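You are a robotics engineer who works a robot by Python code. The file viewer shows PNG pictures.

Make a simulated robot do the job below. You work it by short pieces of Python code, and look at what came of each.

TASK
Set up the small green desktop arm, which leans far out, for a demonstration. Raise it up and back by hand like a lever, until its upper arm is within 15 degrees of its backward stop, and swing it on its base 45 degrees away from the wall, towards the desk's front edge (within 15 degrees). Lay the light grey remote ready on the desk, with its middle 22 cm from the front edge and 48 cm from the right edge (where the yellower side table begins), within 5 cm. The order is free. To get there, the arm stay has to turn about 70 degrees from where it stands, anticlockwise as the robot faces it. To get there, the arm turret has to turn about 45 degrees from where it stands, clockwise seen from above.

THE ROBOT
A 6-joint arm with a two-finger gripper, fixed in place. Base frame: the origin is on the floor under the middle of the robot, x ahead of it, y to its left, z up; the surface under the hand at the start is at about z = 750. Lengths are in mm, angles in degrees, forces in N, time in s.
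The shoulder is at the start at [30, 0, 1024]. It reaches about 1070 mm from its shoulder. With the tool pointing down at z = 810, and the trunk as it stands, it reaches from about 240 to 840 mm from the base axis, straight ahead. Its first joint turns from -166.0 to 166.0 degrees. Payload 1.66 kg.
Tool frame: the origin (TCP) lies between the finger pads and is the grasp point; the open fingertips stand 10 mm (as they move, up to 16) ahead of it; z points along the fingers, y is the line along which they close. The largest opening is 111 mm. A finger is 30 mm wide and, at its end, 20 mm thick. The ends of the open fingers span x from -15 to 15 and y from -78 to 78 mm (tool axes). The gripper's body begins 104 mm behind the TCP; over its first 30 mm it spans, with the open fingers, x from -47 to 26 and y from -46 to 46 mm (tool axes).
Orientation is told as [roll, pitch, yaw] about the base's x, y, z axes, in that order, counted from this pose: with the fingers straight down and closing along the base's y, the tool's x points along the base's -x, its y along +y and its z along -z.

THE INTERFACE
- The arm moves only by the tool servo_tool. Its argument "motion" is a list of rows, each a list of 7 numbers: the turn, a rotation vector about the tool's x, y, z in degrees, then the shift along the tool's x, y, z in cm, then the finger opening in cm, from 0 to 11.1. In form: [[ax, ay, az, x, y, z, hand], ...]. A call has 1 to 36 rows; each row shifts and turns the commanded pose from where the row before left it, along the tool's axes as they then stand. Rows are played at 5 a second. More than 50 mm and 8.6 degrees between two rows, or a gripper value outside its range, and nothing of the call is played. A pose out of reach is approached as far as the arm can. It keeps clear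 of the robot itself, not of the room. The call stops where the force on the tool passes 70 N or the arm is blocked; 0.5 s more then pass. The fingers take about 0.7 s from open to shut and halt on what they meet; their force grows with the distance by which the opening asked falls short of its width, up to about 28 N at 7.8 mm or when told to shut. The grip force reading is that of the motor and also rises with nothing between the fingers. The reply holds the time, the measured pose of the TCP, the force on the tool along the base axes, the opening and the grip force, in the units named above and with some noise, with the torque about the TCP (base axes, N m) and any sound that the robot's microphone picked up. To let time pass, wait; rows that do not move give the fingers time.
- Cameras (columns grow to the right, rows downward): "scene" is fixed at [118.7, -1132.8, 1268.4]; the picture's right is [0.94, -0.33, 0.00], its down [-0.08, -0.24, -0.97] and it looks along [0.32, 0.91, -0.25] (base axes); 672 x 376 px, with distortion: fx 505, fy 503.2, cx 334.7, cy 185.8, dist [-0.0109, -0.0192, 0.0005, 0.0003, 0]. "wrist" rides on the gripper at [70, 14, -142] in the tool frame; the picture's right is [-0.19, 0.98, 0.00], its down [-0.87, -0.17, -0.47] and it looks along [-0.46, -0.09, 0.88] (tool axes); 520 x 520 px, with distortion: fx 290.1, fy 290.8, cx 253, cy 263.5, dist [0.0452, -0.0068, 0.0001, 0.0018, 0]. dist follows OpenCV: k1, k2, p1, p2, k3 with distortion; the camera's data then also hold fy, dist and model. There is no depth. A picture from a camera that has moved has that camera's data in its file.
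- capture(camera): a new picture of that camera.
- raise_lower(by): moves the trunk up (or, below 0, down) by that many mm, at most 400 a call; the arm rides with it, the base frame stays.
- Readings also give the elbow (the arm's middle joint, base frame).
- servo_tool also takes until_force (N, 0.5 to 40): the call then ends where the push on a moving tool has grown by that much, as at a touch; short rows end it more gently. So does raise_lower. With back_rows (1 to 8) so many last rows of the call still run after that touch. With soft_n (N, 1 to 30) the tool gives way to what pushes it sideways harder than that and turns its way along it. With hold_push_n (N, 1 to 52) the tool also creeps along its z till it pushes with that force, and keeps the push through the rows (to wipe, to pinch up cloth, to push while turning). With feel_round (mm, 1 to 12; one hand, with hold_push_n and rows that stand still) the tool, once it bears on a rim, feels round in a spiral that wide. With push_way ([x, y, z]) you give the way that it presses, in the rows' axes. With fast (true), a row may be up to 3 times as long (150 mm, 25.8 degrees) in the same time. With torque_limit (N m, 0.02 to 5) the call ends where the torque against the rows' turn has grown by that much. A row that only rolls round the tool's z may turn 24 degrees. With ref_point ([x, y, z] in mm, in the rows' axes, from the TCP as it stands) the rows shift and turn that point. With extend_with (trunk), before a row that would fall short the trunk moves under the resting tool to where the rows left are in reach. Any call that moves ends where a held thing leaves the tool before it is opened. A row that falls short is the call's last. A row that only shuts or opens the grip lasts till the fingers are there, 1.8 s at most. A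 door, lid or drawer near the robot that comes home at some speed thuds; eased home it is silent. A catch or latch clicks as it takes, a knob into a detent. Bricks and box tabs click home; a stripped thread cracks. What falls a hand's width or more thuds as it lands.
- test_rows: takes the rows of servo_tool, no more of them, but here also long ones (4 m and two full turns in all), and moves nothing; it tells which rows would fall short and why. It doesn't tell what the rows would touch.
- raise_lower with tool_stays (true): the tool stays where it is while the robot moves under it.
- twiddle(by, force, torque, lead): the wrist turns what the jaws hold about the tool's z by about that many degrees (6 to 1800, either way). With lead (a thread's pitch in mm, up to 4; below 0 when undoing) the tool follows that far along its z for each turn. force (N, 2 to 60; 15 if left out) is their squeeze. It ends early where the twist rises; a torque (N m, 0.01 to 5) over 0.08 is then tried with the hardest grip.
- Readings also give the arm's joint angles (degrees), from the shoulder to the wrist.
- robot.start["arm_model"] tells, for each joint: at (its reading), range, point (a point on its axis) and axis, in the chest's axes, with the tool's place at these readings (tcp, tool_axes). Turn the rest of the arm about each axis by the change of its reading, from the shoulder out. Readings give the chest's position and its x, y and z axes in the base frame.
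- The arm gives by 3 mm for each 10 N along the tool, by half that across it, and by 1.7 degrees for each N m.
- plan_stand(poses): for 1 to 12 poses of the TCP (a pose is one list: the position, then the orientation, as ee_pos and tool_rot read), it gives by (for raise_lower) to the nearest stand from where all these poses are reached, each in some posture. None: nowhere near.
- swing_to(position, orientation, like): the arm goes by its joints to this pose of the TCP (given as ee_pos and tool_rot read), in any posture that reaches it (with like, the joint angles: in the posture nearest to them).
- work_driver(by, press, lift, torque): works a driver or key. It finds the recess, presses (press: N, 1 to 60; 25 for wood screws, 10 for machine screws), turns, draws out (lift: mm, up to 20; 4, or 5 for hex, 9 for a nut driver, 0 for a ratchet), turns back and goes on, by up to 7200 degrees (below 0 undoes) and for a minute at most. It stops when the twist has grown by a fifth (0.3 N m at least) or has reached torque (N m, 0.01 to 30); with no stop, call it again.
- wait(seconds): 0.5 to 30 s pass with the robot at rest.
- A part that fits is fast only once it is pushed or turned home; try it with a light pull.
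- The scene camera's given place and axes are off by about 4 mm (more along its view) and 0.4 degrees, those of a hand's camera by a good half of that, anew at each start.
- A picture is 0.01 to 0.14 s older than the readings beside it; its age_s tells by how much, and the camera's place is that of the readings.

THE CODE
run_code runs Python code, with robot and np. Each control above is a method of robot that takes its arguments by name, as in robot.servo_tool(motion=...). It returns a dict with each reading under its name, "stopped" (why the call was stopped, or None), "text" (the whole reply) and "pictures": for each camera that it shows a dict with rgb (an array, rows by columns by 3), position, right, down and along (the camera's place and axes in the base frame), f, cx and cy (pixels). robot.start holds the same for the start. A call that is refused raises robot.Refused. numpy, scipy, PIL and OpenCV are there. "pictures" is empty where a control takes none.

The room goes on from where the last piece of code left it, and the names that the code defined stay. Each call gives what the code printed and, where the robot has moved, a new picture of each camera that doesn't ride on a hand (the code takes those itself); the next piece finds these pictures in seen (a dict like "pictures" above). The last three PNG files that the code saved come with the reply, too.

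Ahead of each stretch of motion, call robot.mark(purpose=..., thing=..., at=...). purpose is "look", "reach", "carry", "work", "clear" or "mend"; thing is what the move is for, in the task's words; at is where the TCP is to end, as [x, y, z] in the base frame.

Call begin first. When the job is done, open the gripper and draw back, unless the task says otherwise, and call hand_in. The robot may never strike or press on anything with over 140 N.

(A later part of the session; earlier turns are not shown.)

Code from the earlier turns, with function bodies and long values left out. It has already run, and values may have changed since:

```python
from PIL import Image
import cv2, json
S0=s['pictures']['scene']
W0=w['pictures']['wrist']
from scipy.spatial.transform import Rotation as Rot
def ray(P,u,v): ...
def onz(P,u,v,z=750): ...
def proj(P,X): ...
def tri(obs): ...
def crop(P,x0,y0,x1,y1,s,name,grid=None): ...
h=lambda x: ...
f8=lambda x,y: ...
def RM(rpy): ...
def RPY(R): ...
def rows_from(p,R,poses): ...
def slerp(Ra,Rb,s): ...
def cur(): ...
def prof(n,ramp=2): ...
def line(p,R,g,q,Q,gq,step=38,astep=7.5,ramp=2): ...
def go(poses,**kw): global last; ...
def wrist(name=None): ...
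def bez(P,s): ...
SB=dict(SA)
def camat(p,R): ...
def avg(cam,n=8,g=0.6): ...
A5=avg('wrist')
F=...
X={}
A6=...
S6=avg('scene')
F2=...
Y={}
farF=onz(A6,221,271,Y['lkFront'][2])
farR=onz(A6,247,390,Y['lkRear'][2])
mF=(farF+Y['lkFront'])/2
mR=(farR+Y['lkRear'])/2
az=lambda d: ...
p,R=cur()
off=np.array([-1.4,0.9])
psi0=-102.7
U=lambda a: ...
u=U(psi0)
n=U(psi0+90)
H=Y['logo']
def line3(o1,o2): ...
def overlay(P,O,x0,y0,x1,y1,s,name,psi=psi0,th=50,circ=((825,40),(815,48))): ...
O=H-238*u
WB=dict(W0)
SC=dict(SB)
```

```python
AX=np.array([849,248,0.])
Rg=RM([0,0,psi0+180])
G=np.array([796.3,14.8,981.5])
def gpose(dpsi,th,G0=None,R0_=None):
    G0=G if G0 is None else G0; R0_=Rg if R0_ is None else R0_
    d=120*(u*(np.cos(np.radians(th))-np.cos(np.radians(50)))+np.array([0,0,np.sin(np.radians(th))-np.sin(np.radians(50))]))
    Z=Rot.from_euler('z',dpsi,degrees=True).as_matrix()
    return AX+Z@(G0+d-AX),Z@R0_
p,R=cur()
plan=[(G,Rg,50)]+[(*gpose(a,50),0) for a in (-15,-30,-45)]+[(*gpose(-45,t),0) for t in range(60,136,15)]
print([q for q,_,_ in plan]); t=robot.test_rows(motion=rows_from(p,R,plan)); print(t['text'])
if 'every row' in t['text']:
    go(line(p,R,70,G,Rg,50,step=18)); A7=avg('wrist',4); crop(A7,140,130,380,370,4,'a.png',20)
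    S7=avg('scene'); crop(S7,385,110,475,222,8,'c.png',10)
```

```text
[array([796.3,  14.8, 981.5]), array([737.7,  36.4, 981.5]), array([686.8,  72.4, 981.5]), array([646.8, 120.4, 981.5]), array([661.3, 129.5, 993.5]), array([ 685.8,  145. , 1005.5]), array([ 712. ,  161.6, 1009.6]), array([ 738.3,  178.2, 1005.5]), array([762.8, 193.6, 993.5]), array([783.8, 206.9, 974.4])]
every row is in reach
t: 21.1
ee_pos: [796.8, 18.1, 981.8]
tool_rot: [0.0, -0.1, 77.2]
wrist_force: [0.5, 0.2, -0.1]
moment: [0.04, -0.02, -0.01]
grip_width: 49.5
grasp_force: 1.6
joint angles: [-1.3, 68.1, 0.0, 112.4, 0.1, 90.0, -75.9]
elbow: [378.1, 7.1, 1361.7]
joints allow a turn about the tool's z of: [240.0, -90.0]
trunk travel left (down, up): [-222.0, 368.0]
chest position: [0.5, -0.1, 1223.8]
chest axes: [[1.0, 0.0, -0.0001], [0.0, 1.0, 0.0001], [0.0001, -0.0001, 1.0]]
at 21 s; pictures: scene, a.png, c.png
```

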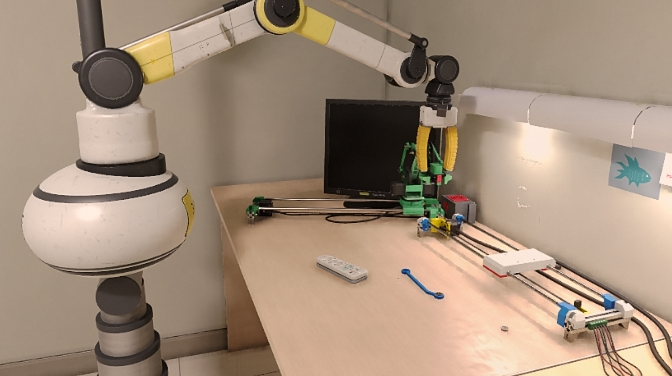

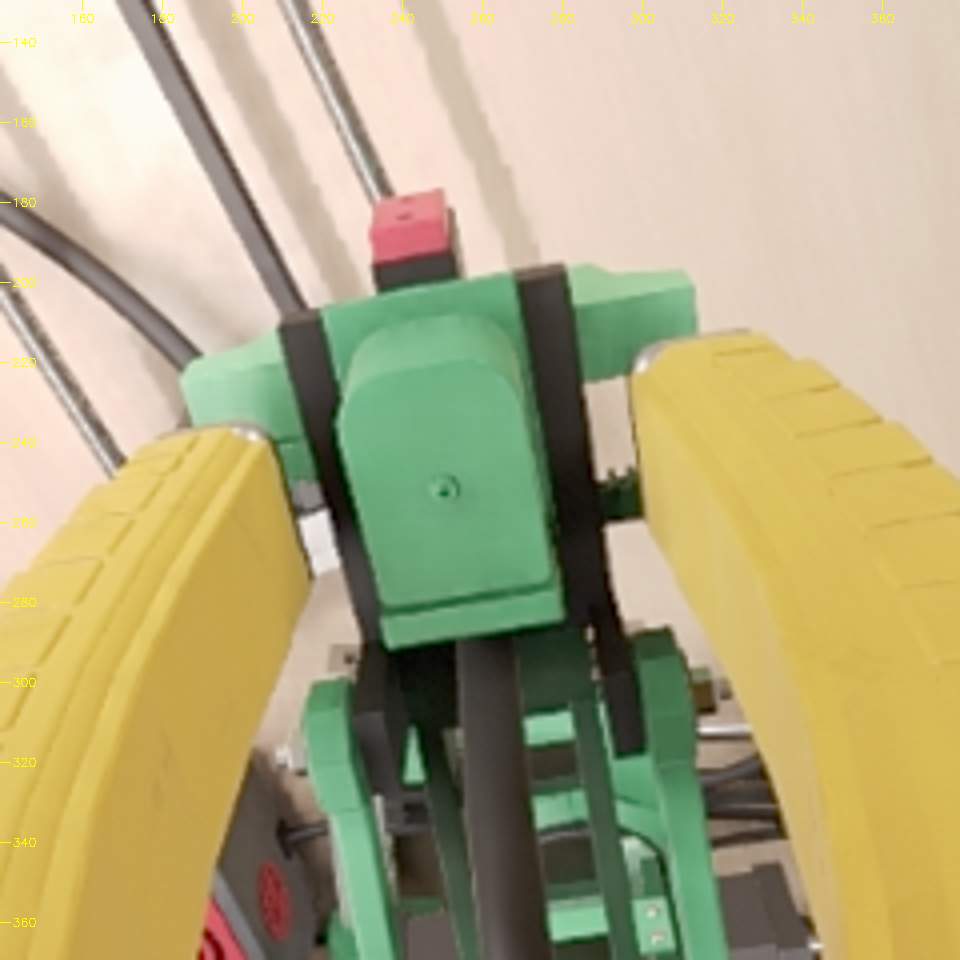

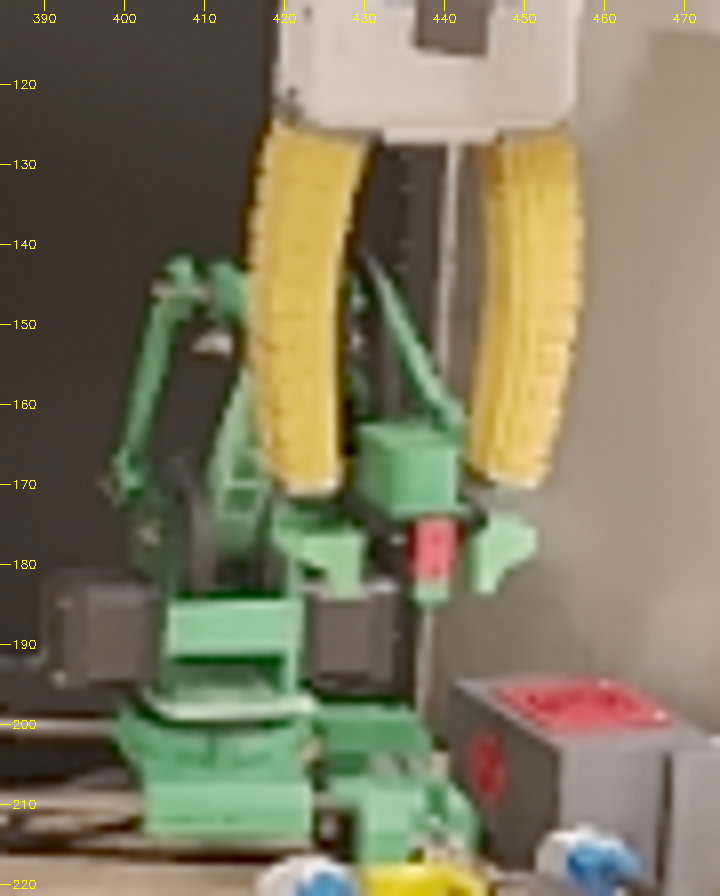

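```python
print(tri([(A5,160.7,180.7),(A6,250.5,217.7),(A7,250.5,251.5)]))
p,R=cur()
go([(p,R,0)])
A8=avg('wrist',4); crop(A8,140,130,380,370,4,'a.png',20)
```

```text
(array([796.4,  13.3, 983.1]), [array([-0. ,  0.7]), array([-0.4,  0.1]), array([ 0.5, -1.3])])
t: 21.7
ee_pos: [796.5, 18.0, 982.0]
tool_rot: [0.0, -0.1, 77.2]
wrist_force: [-0.4, -0.6, 0.5]
mean force: [-0.31, -0.25, 0.26]
moment: [0.02, 0.03, 0.04]
grip_width: 19.0
grasp_force: 30.2
joint angles: [-1.3, 68.1, 0.0, 112.4, 0.1, 90.0, -75.9]
elbow: [378.1, 7.1, 1361.7]
joints allow a turn about the tool's z of: [240.0, -90.0]
trunk travel left (down, up): [-222.0, 368.0]
chest position: [0.3, -0.0, 1223.8]
chest axes: [[1.0, 0.0, 0.0001], [0.0, 1.0, 0.0], [-0.0001, 0.0, 1.0]]
at 22 s; pictures: scene, a.png
```

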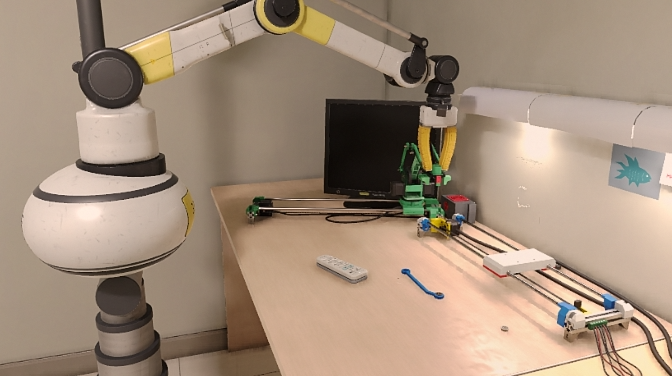

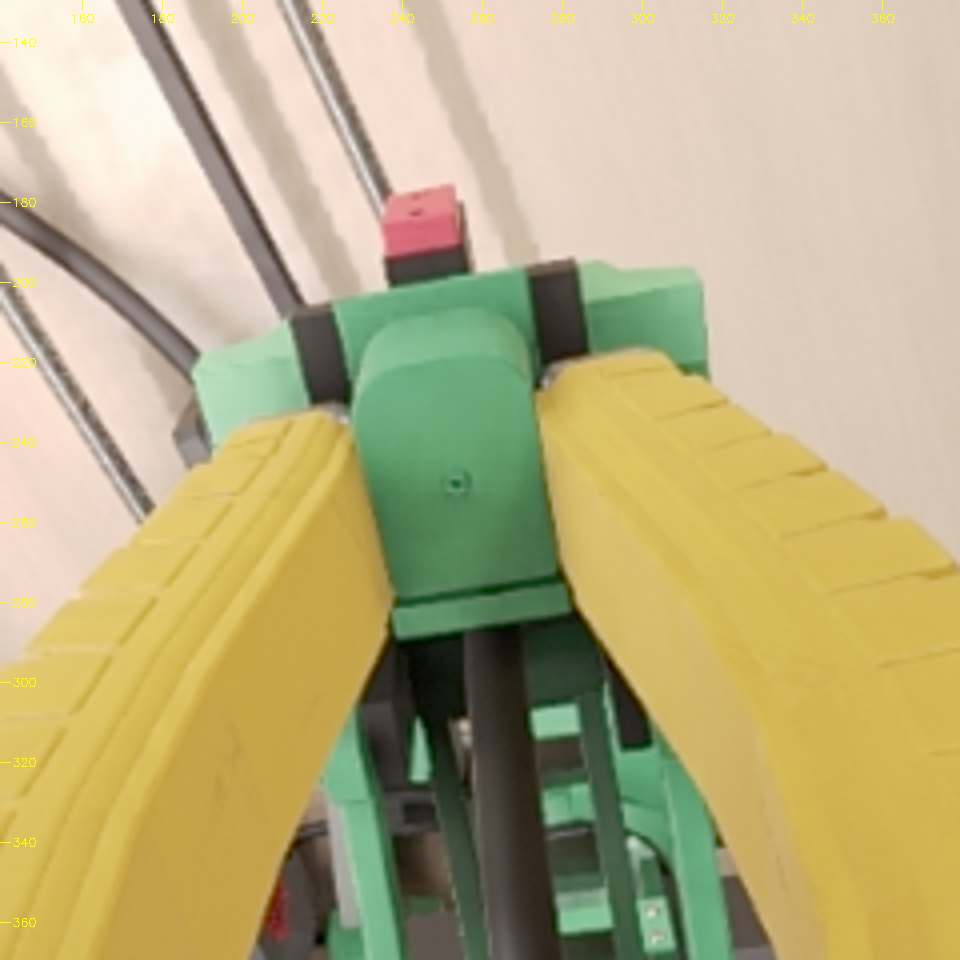

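```python
G,Rg=cur()
end=gpose(-45,50)[0]
robot.mark(purpose='work',thing='small green desktop arm (turret)',at=list(map(float,end)))
go([(*gpose(-45*s,50),0) for s in prof(24)],until_force=15)
W9=wrist('w9.png'); A9=avg('wrist',4)
S9=avg('scene'); crop(S9,335,110,475,222,8,'c.png',10)
print(end)
```

```text
t: 29.9
ee_pos: [650.3, 121.1, 981.8]
tool_rot: [-0.1, -0.1, 32.0]
wrist_force: [-0.8, -0.9, -0.5]
moment: [0.05, -0.04, -0.08]
grip_width: 18.7
grasp_force: 31.4
joint angles: [-11.1, 48.8, 0.0, 133.8, -0.1, 89.7, -20.8]
elbow: [308.4, 55.4, 1470.6]
joints allow a turn about the tool's z of: [190.0, -150.0]
trunk travel left (down, up): [-222.0, 368.0]
chest position: [0.2, -0.0, 1223.8]
chest axes: [[1.0, 0.0, 0.0002], [0.0, 1.0, 0.0], [-0.0002, 0.0, 1.0]]
[649.2 122.5 982. ]
at 30 s; pictures: scene, w9.png, c.png
```

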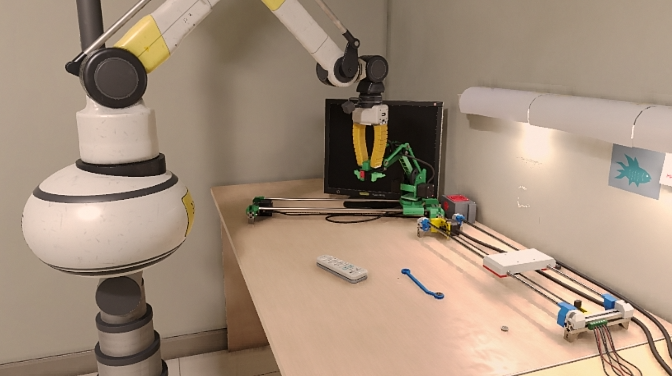

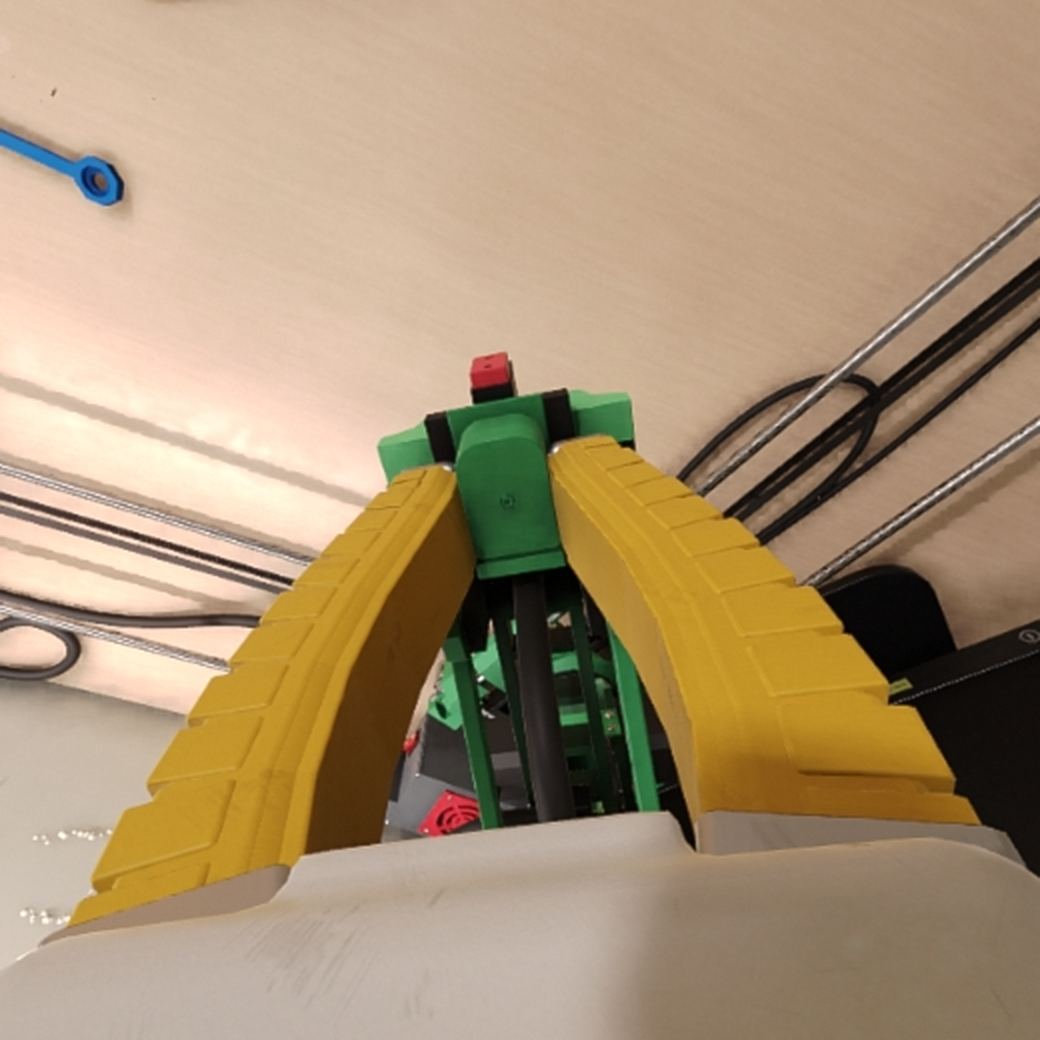

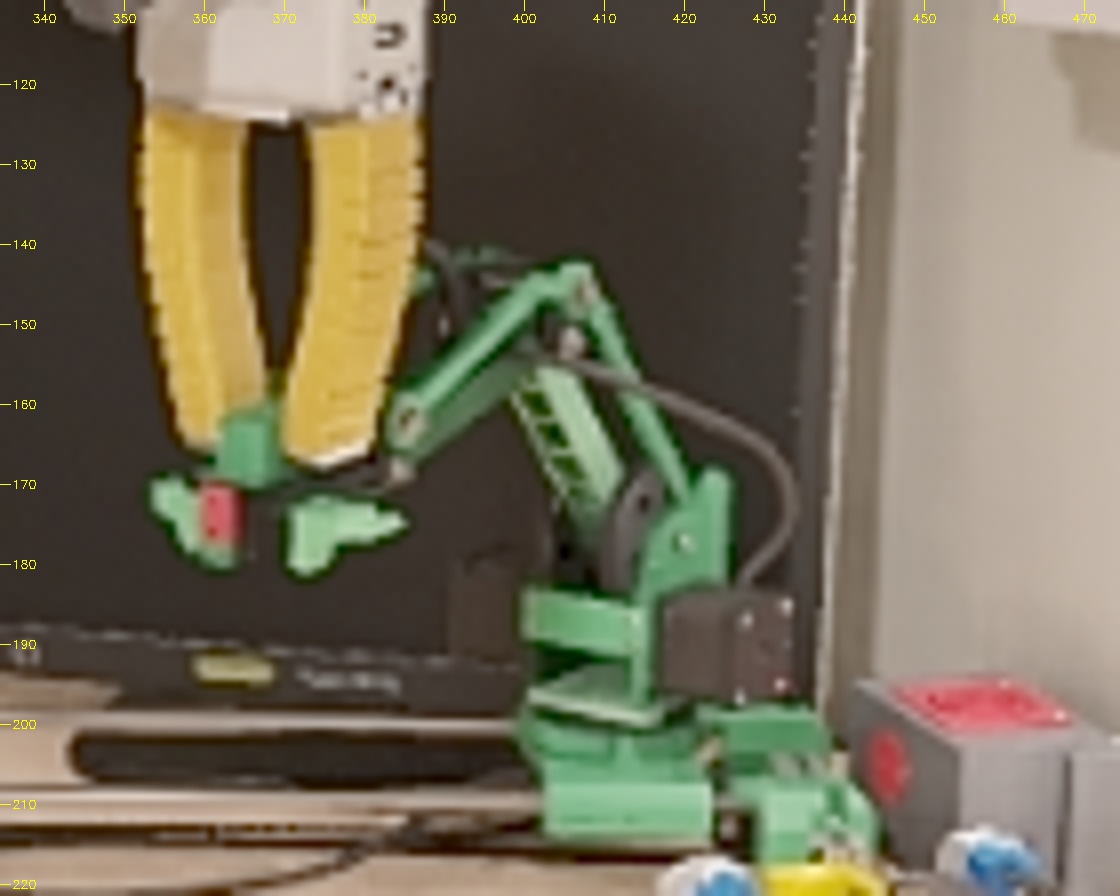

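```python
p,R=cur()
P50=p.copy(); R45=gpose(-45,50)[1]
psi1=az(p-AX); u1=U(psi1); print(psi1)
def lift(th): return P50+120*(u1*(np.cos(np.radians(th))-np.cos(np.radians(50)))+np.array([0,0,np.sin(np.radians(th))-np.sin(np.radians(50))]))
robot.mark(purpose='work',thing='small green desktop arm (upper arm and stay)',at=list(map(float,lift(120))))
go([(lift(50+70*s),R45,0) for s in prof(28,3)],until_force=9)
print(lift(120))
W10=wrist('w10.png')
S10=avg('scene'); crop(S10,345,110,485,222,8,'c.png',10)
```

```text
-147.43561361516163
t: 36.5
ee_pos: [766.6, 194.5, 994.6]
tool_rot: [-0.2, -0.3, 32.0]
wrist_force: [0.8, -2.3, -0.8]
moment: [-0.02, 0.02, -0.23]
grip_width: 18.7
grasp_force: 30.4
joint angles: [-14.9, 65.9, 0.0, 112.7, -0.1, 89.8, -17.0]
elbow: [357.2, 86.2, 1376.8]
joints allow a turn about the tool's z of: [190.0, -150.0]
trunk travel left (down, up): [-222.0, 368.0]
chest position: [0.6, -0.1, 1223.8]
chest axes: [[1.0, 0.0, -0.0002], [0.0, 1.0, 0.0001], [0.0002, -0.0001, 1.0]]
[765.9 194.9 993.8]
at 37 s; pictures: scene, w10.png, c.png
```

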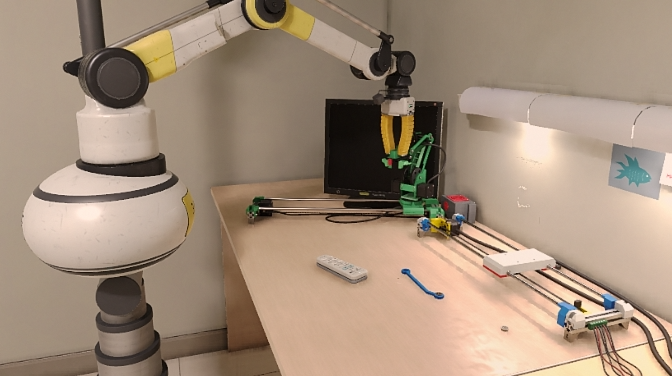

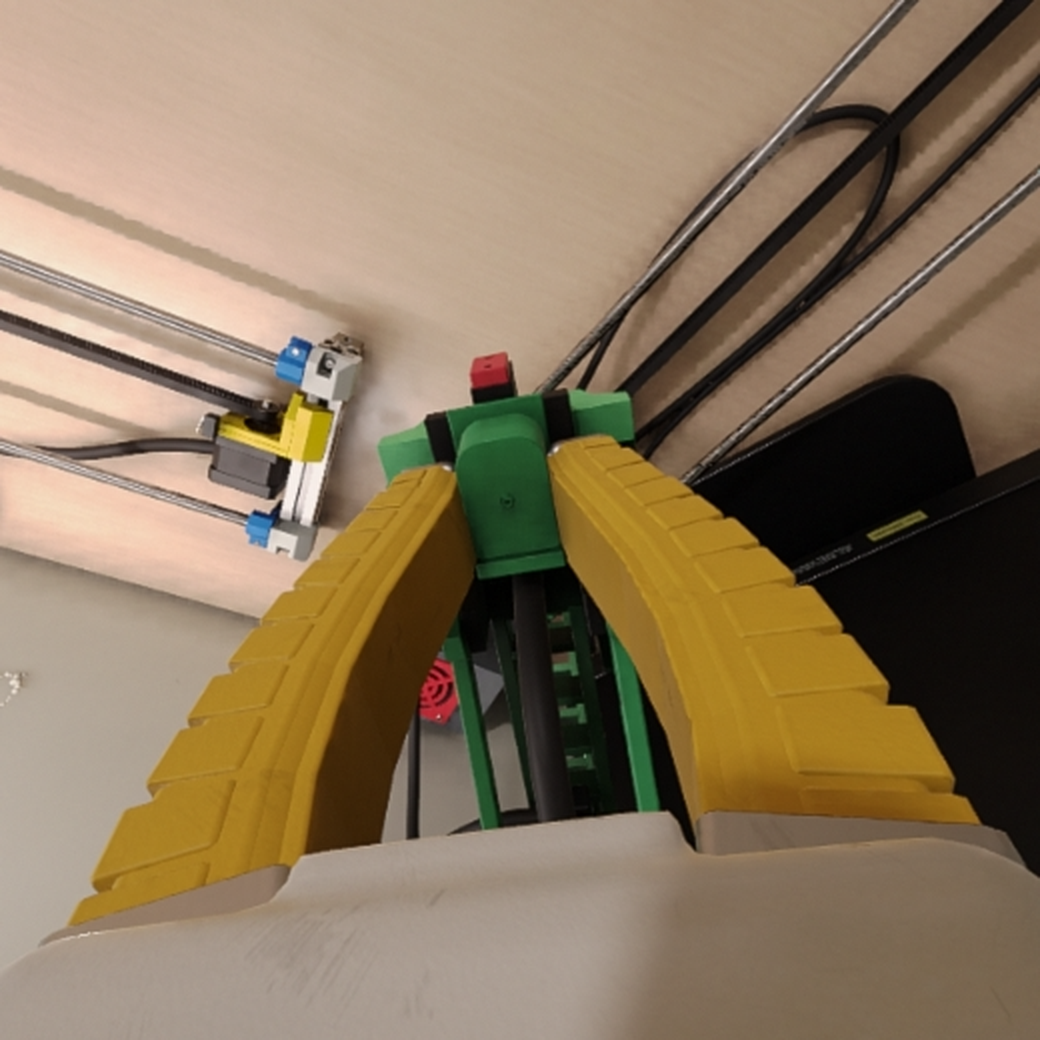

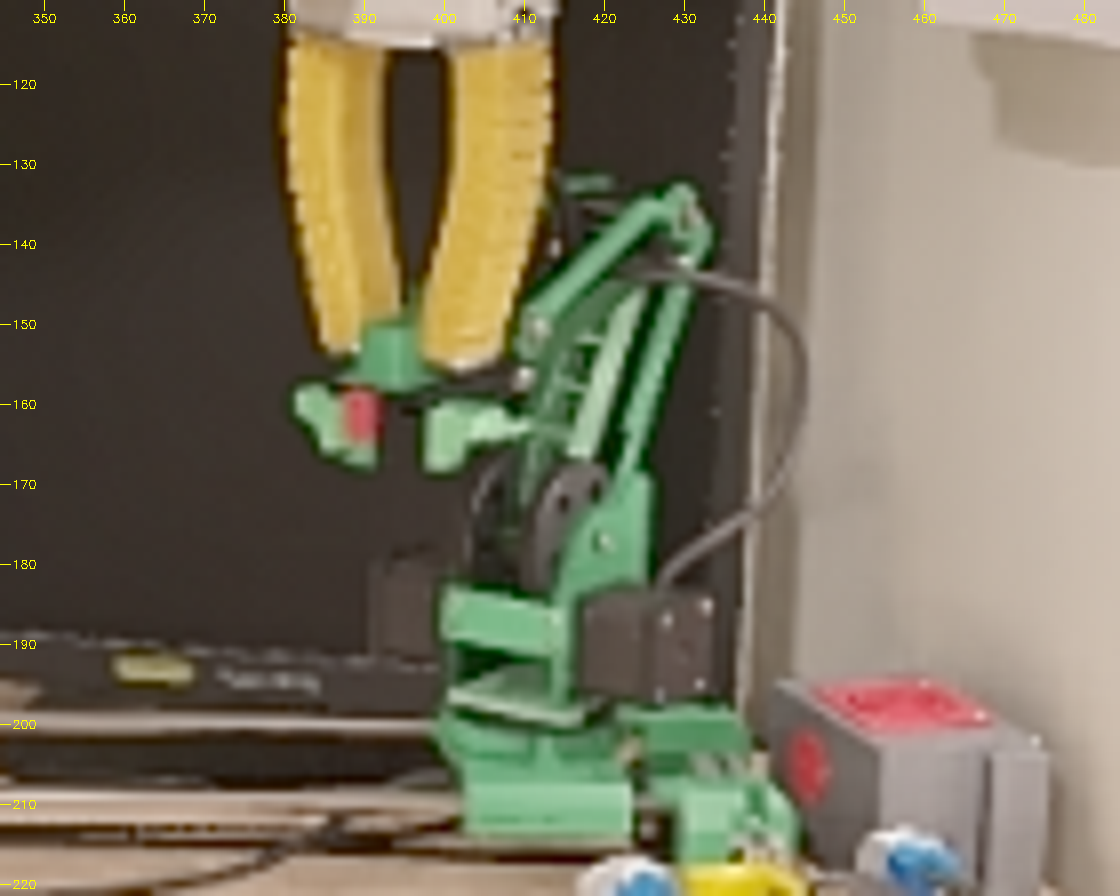

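```python
p,R=cur()
n1=U(psi1+90)
ps=[(p+lift(t)-lift(120)+n1*min(1.0,(t-120)*0.2),R,0) for t in np.arange(121,141,1.0)]
t=robot.test_rows(motion=rows_from(p,R,ps)); print(t['text'])
robot.mark(purpose='work',thing='small green desktop arm (upper arm and stay)',at=list(map(float,lift(128))))
go(ps,until_force=4)
def theta(p):
    d=p-P50; return np.degrees(np.arctan2(d[2]+120*np.sin(np.radians(50)),d@u1+120*np.cos(np.radians(50))))
print(theta(cur()[0]))
S11=avg('scene'); crop(S11,345,110,485,222,8,'c.png',10); W11=wrist('w11.png')
```

```text
every row is in reach
t: 38.3
ee_pos: [773.5, 198.3, 988.4]
tool_rot: [0.0, -0.3, 32.1]
wrist_force: [0.1, -0.6, -1.0]
moment: [-0.1, 0.15, -0.06]
grip_width: 18.1
grasp_force: 30.8
joint angles: [-15.0, 68.0, 0.0, 111.4, -0.1, 89.8, -17.1]
elbow: [363.7, 90.6, 1364.9]
joints allow a turn about the tool's z of: [190.0, -150.0]
trunk travel left (down, up): [-221.0, 369.0]
chest position: [0.5, -0.0, 1223.8]
chest axes: [[1.0, 0.0, -0.0001], [0.0, 1.0, 0.0], [0.0001, 0.0, 1.0]]
stopped in row 6: the force on the tool changed by as much as was asked; the commanded pose now lies on the row's line, as far along as the tool got
124.7107514468323
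at 38 s; pictures: scene, c.png, w11.png
```

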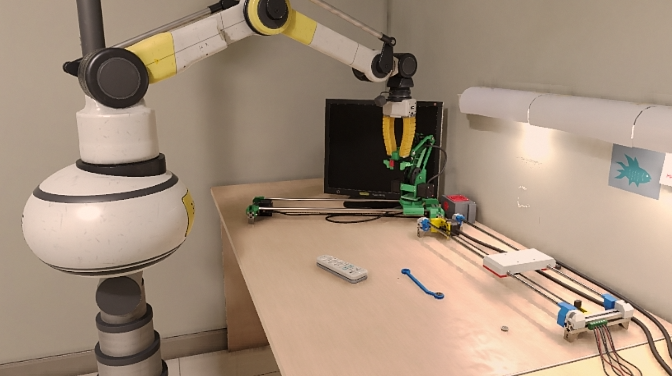

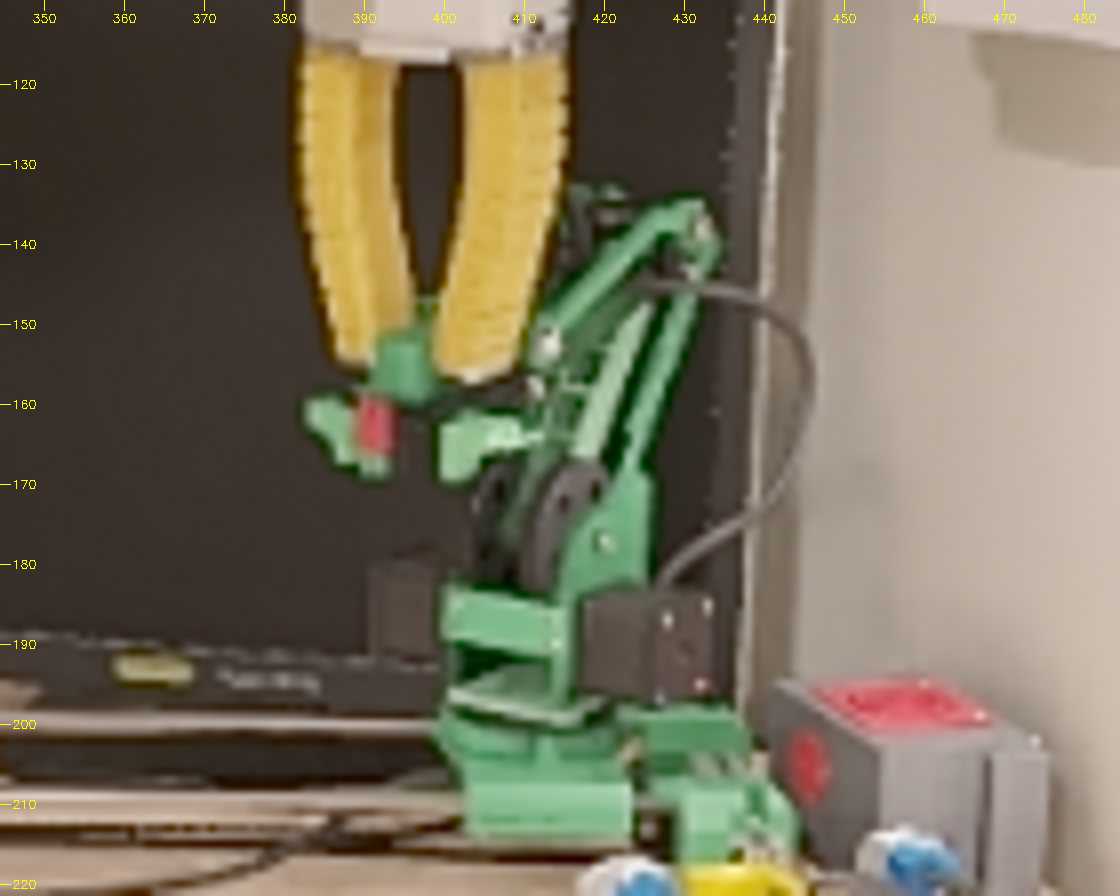

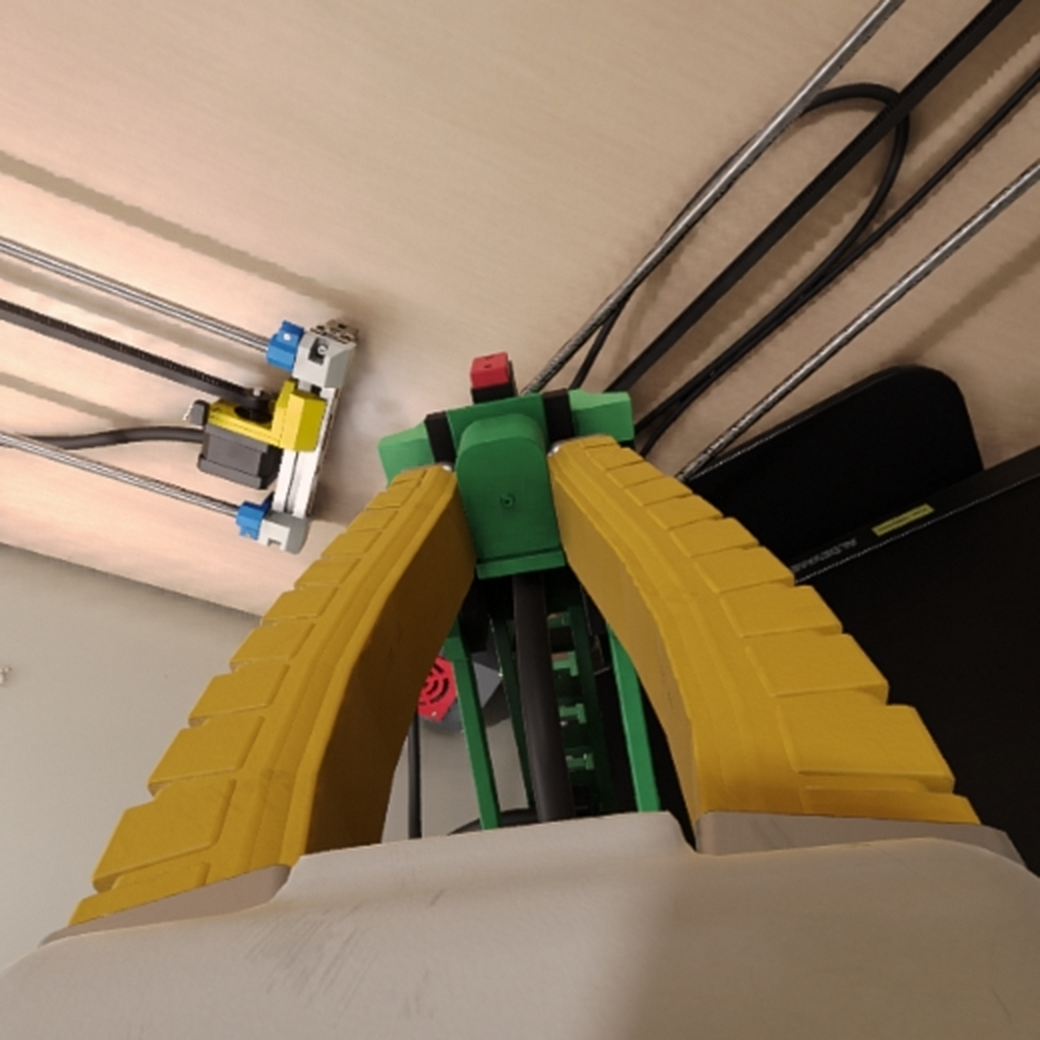

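```python
p,R=cur()
E_=np.array([650,130,1140.])
C=[p,p+[0,0,110],p+[-25,-15,145],E_]
ps=[(p,R,60)]+[(bez(C,s),R,60) for s in prof(12,2)]
t=robot.test_rows(motion=rows_from(p,R,ps)); print(t['text'])
robot.mark(purpose='clear',thing='small green desktop arm',at=list(E_))
if 'every row' in t['text']:
    go(ps)
    W12=wrist('w12.png'); A12=avg('wrist',4)
    S12=avg('scene'); SC=dict(S12);SC['cx']+=1.4;SC['cy']-=.9
    O2=np.array([849,248,895.])+3*U(psi0-45)
    overlay(SC,O2,345,110,485,222,8,'c.png',psi=psi0-45,th=124.7,circ=())
```

```text
every row is in reach
t: 42.0
ee_pos: [650.3, 129.1, 1139.2]
tool_rot: [0.2, -0.4, 32.3]
wrist_force: [-0.3, 0.3, 0.6]
moment: [-0.02, 0.0, 0.0]
grip_width: 60.0
grasp_force: 1.8
joint angles: [-11.7, 35.4, 0.0, 113.8, 0.3, 89.7, -20.6]
elbow: [241.4, 45.6, 1527.3]
joints allow a turn about the tool's z of: [190.0, -150.0]
trunk travel left (down, up): [-221.0, 369.0]
chest position: [0.4, -0.0, 1223.8]
chest axes: [[1.0, 0.0, 0.0], [0.0, 1.0, 0.0], [0.0, 0.0, 1.0]]
at 42 s; pictures: scene, w12.png, c.png
```

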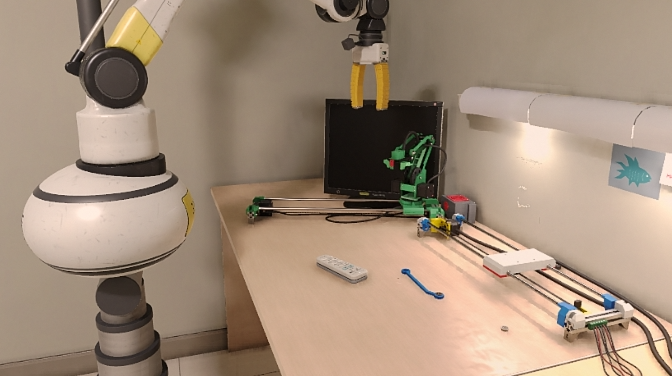

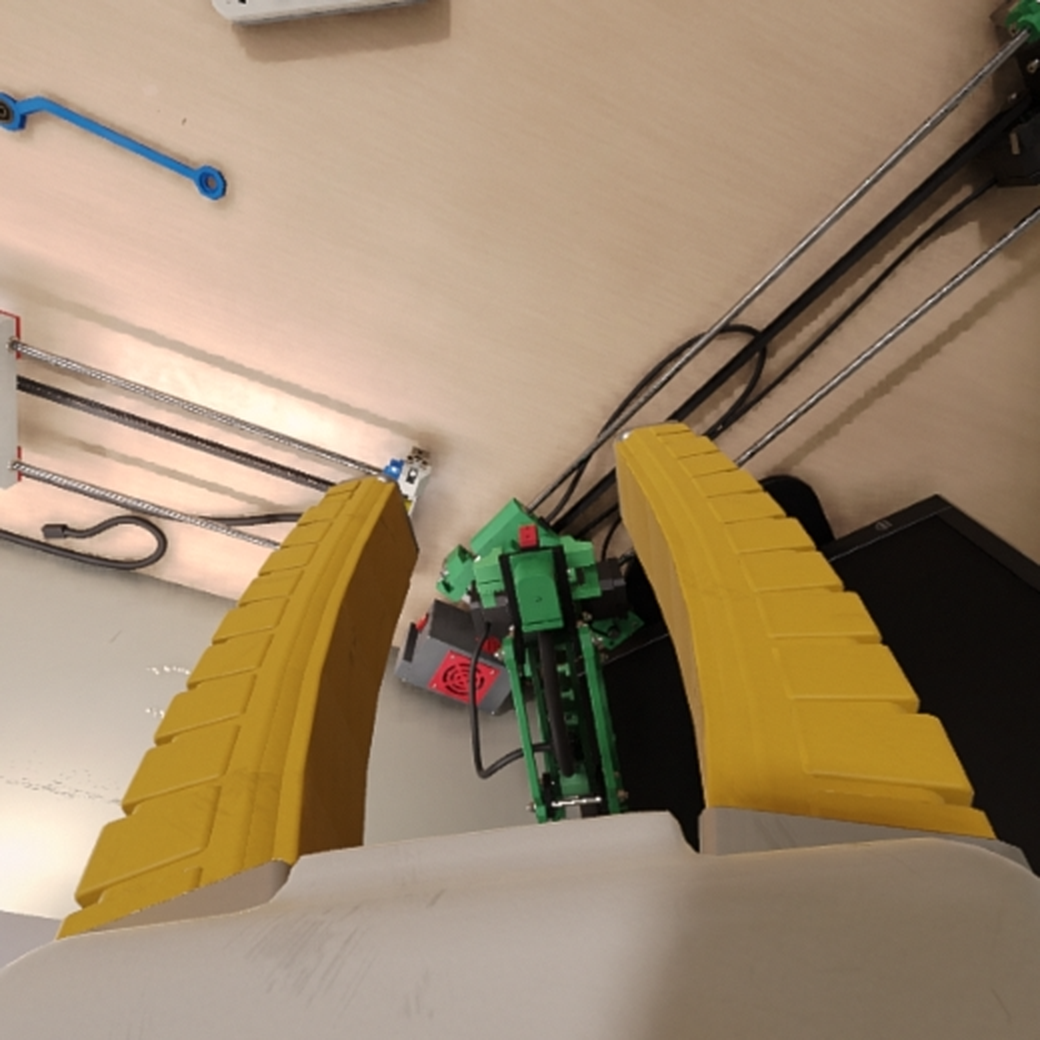

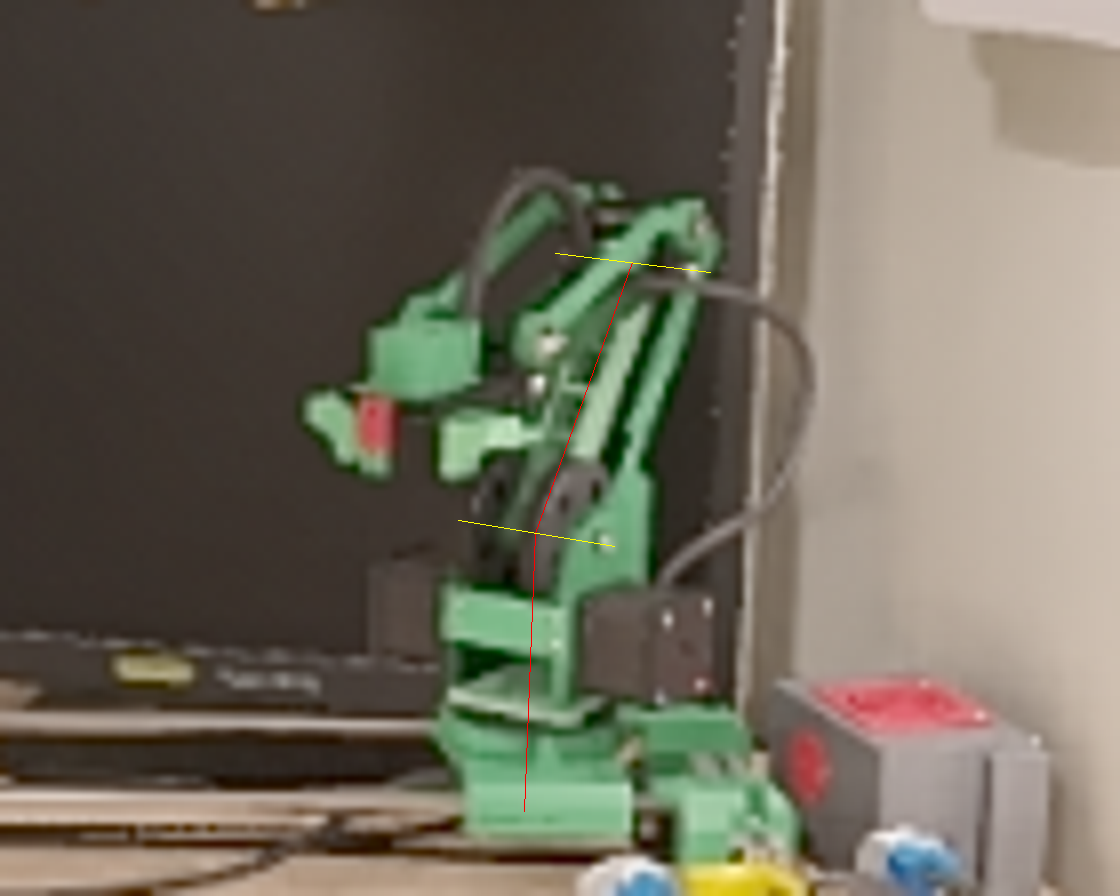

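```python
last=robot.wait(seconds=2)
S13=avg('scene')
print('drift',np.abs(S13['rgb'][125:220,380:450].astype(int)-S12['rgb'][125:220,380:450]).mean())
a=onz(A12,h(539),h(598),990); b=onz(A12,h(577),h(801),1013); print(a,b,'heading',az(a-b),'swing',az(a-b)-psi0)
d=np.abs(S13['rgb'].astype(float)-255*(S0['rgb']/255)**.6).max(2)
Image.fromarray(np.clip(d*4,0,255).astype(np.uint8)).resize((1344,752)).save('a.png')
crop(S13,345,110,485,222,8,'c.png',10)
```

```text
drift 0.4231077694235589
[768. 198. 990.] [ 901.2  280.9 1013. ] heading -148.10874004919023 swing -45.40874004919023
at 44 s; pictures: scene, a.png, c.png
```

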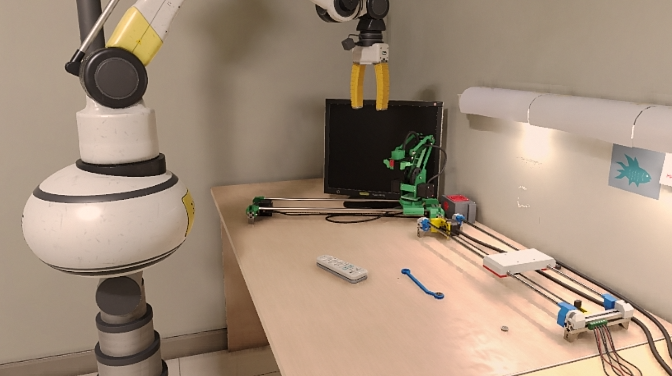

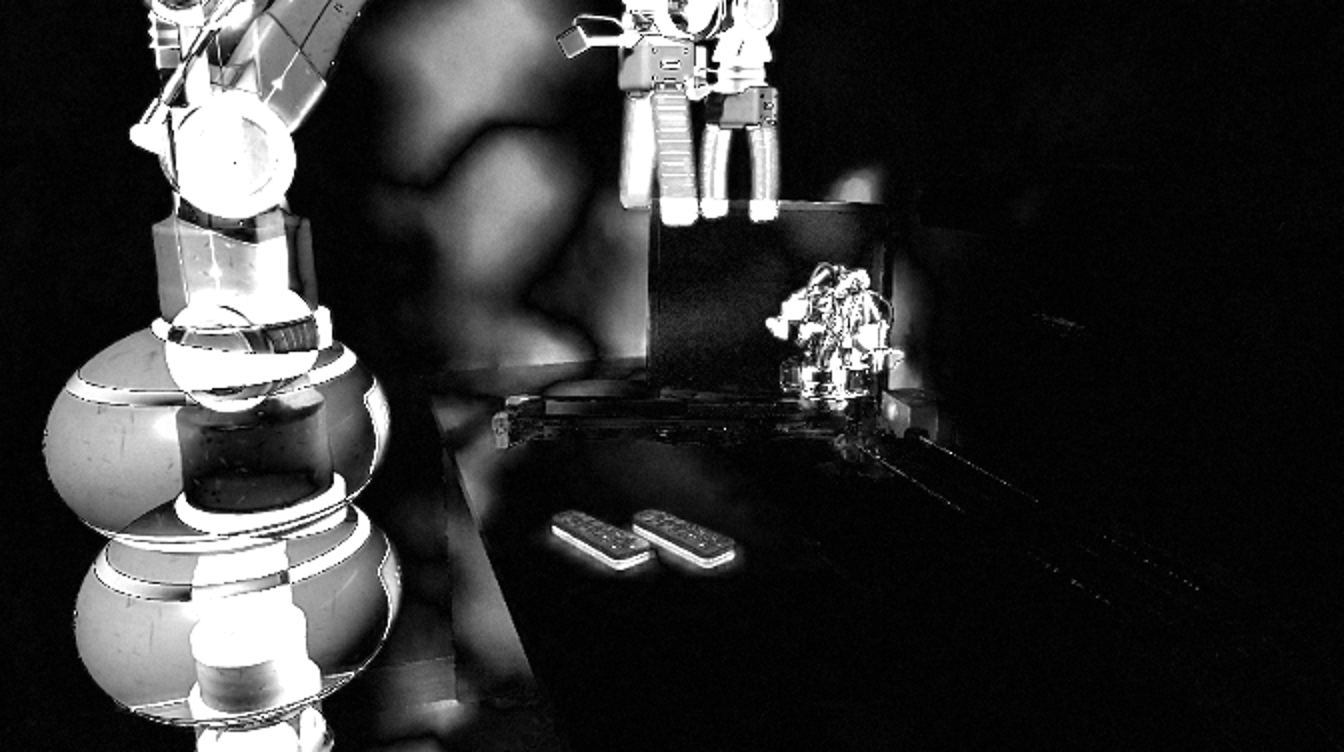

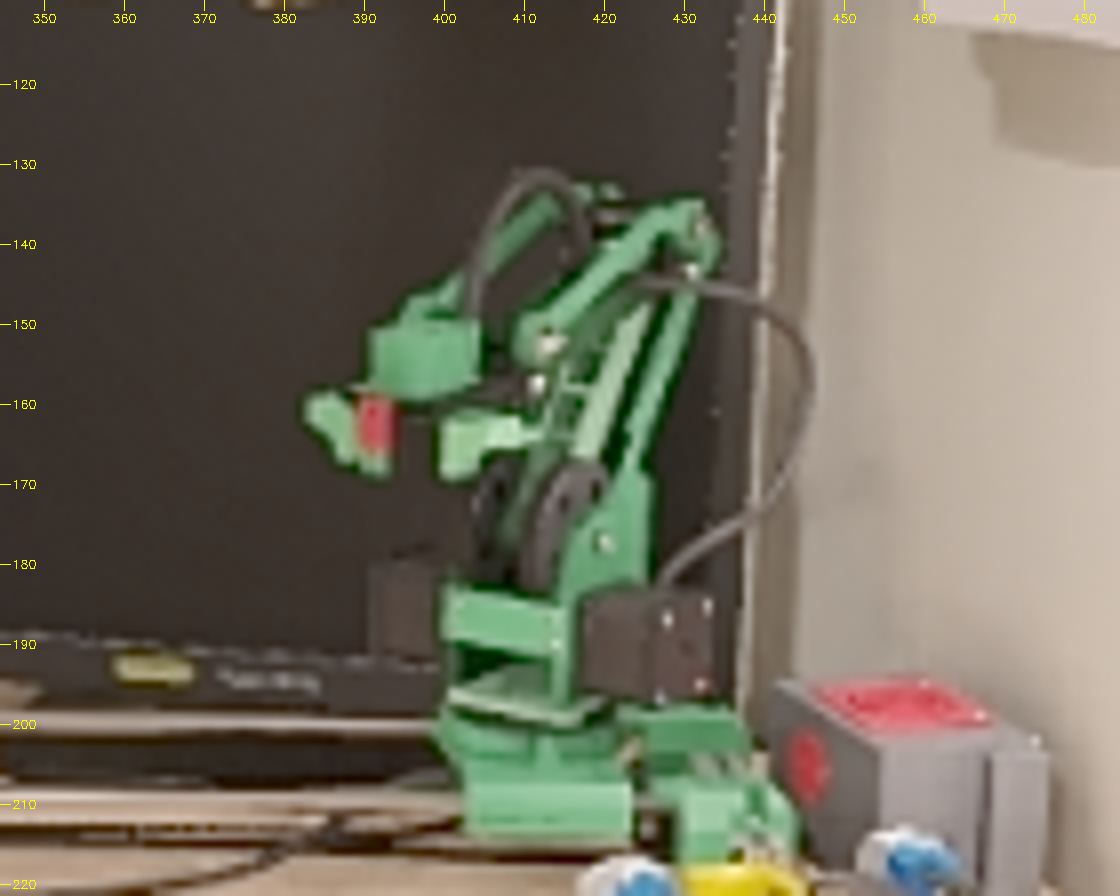

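Request:
hand_in()

```text
Handed in.
```

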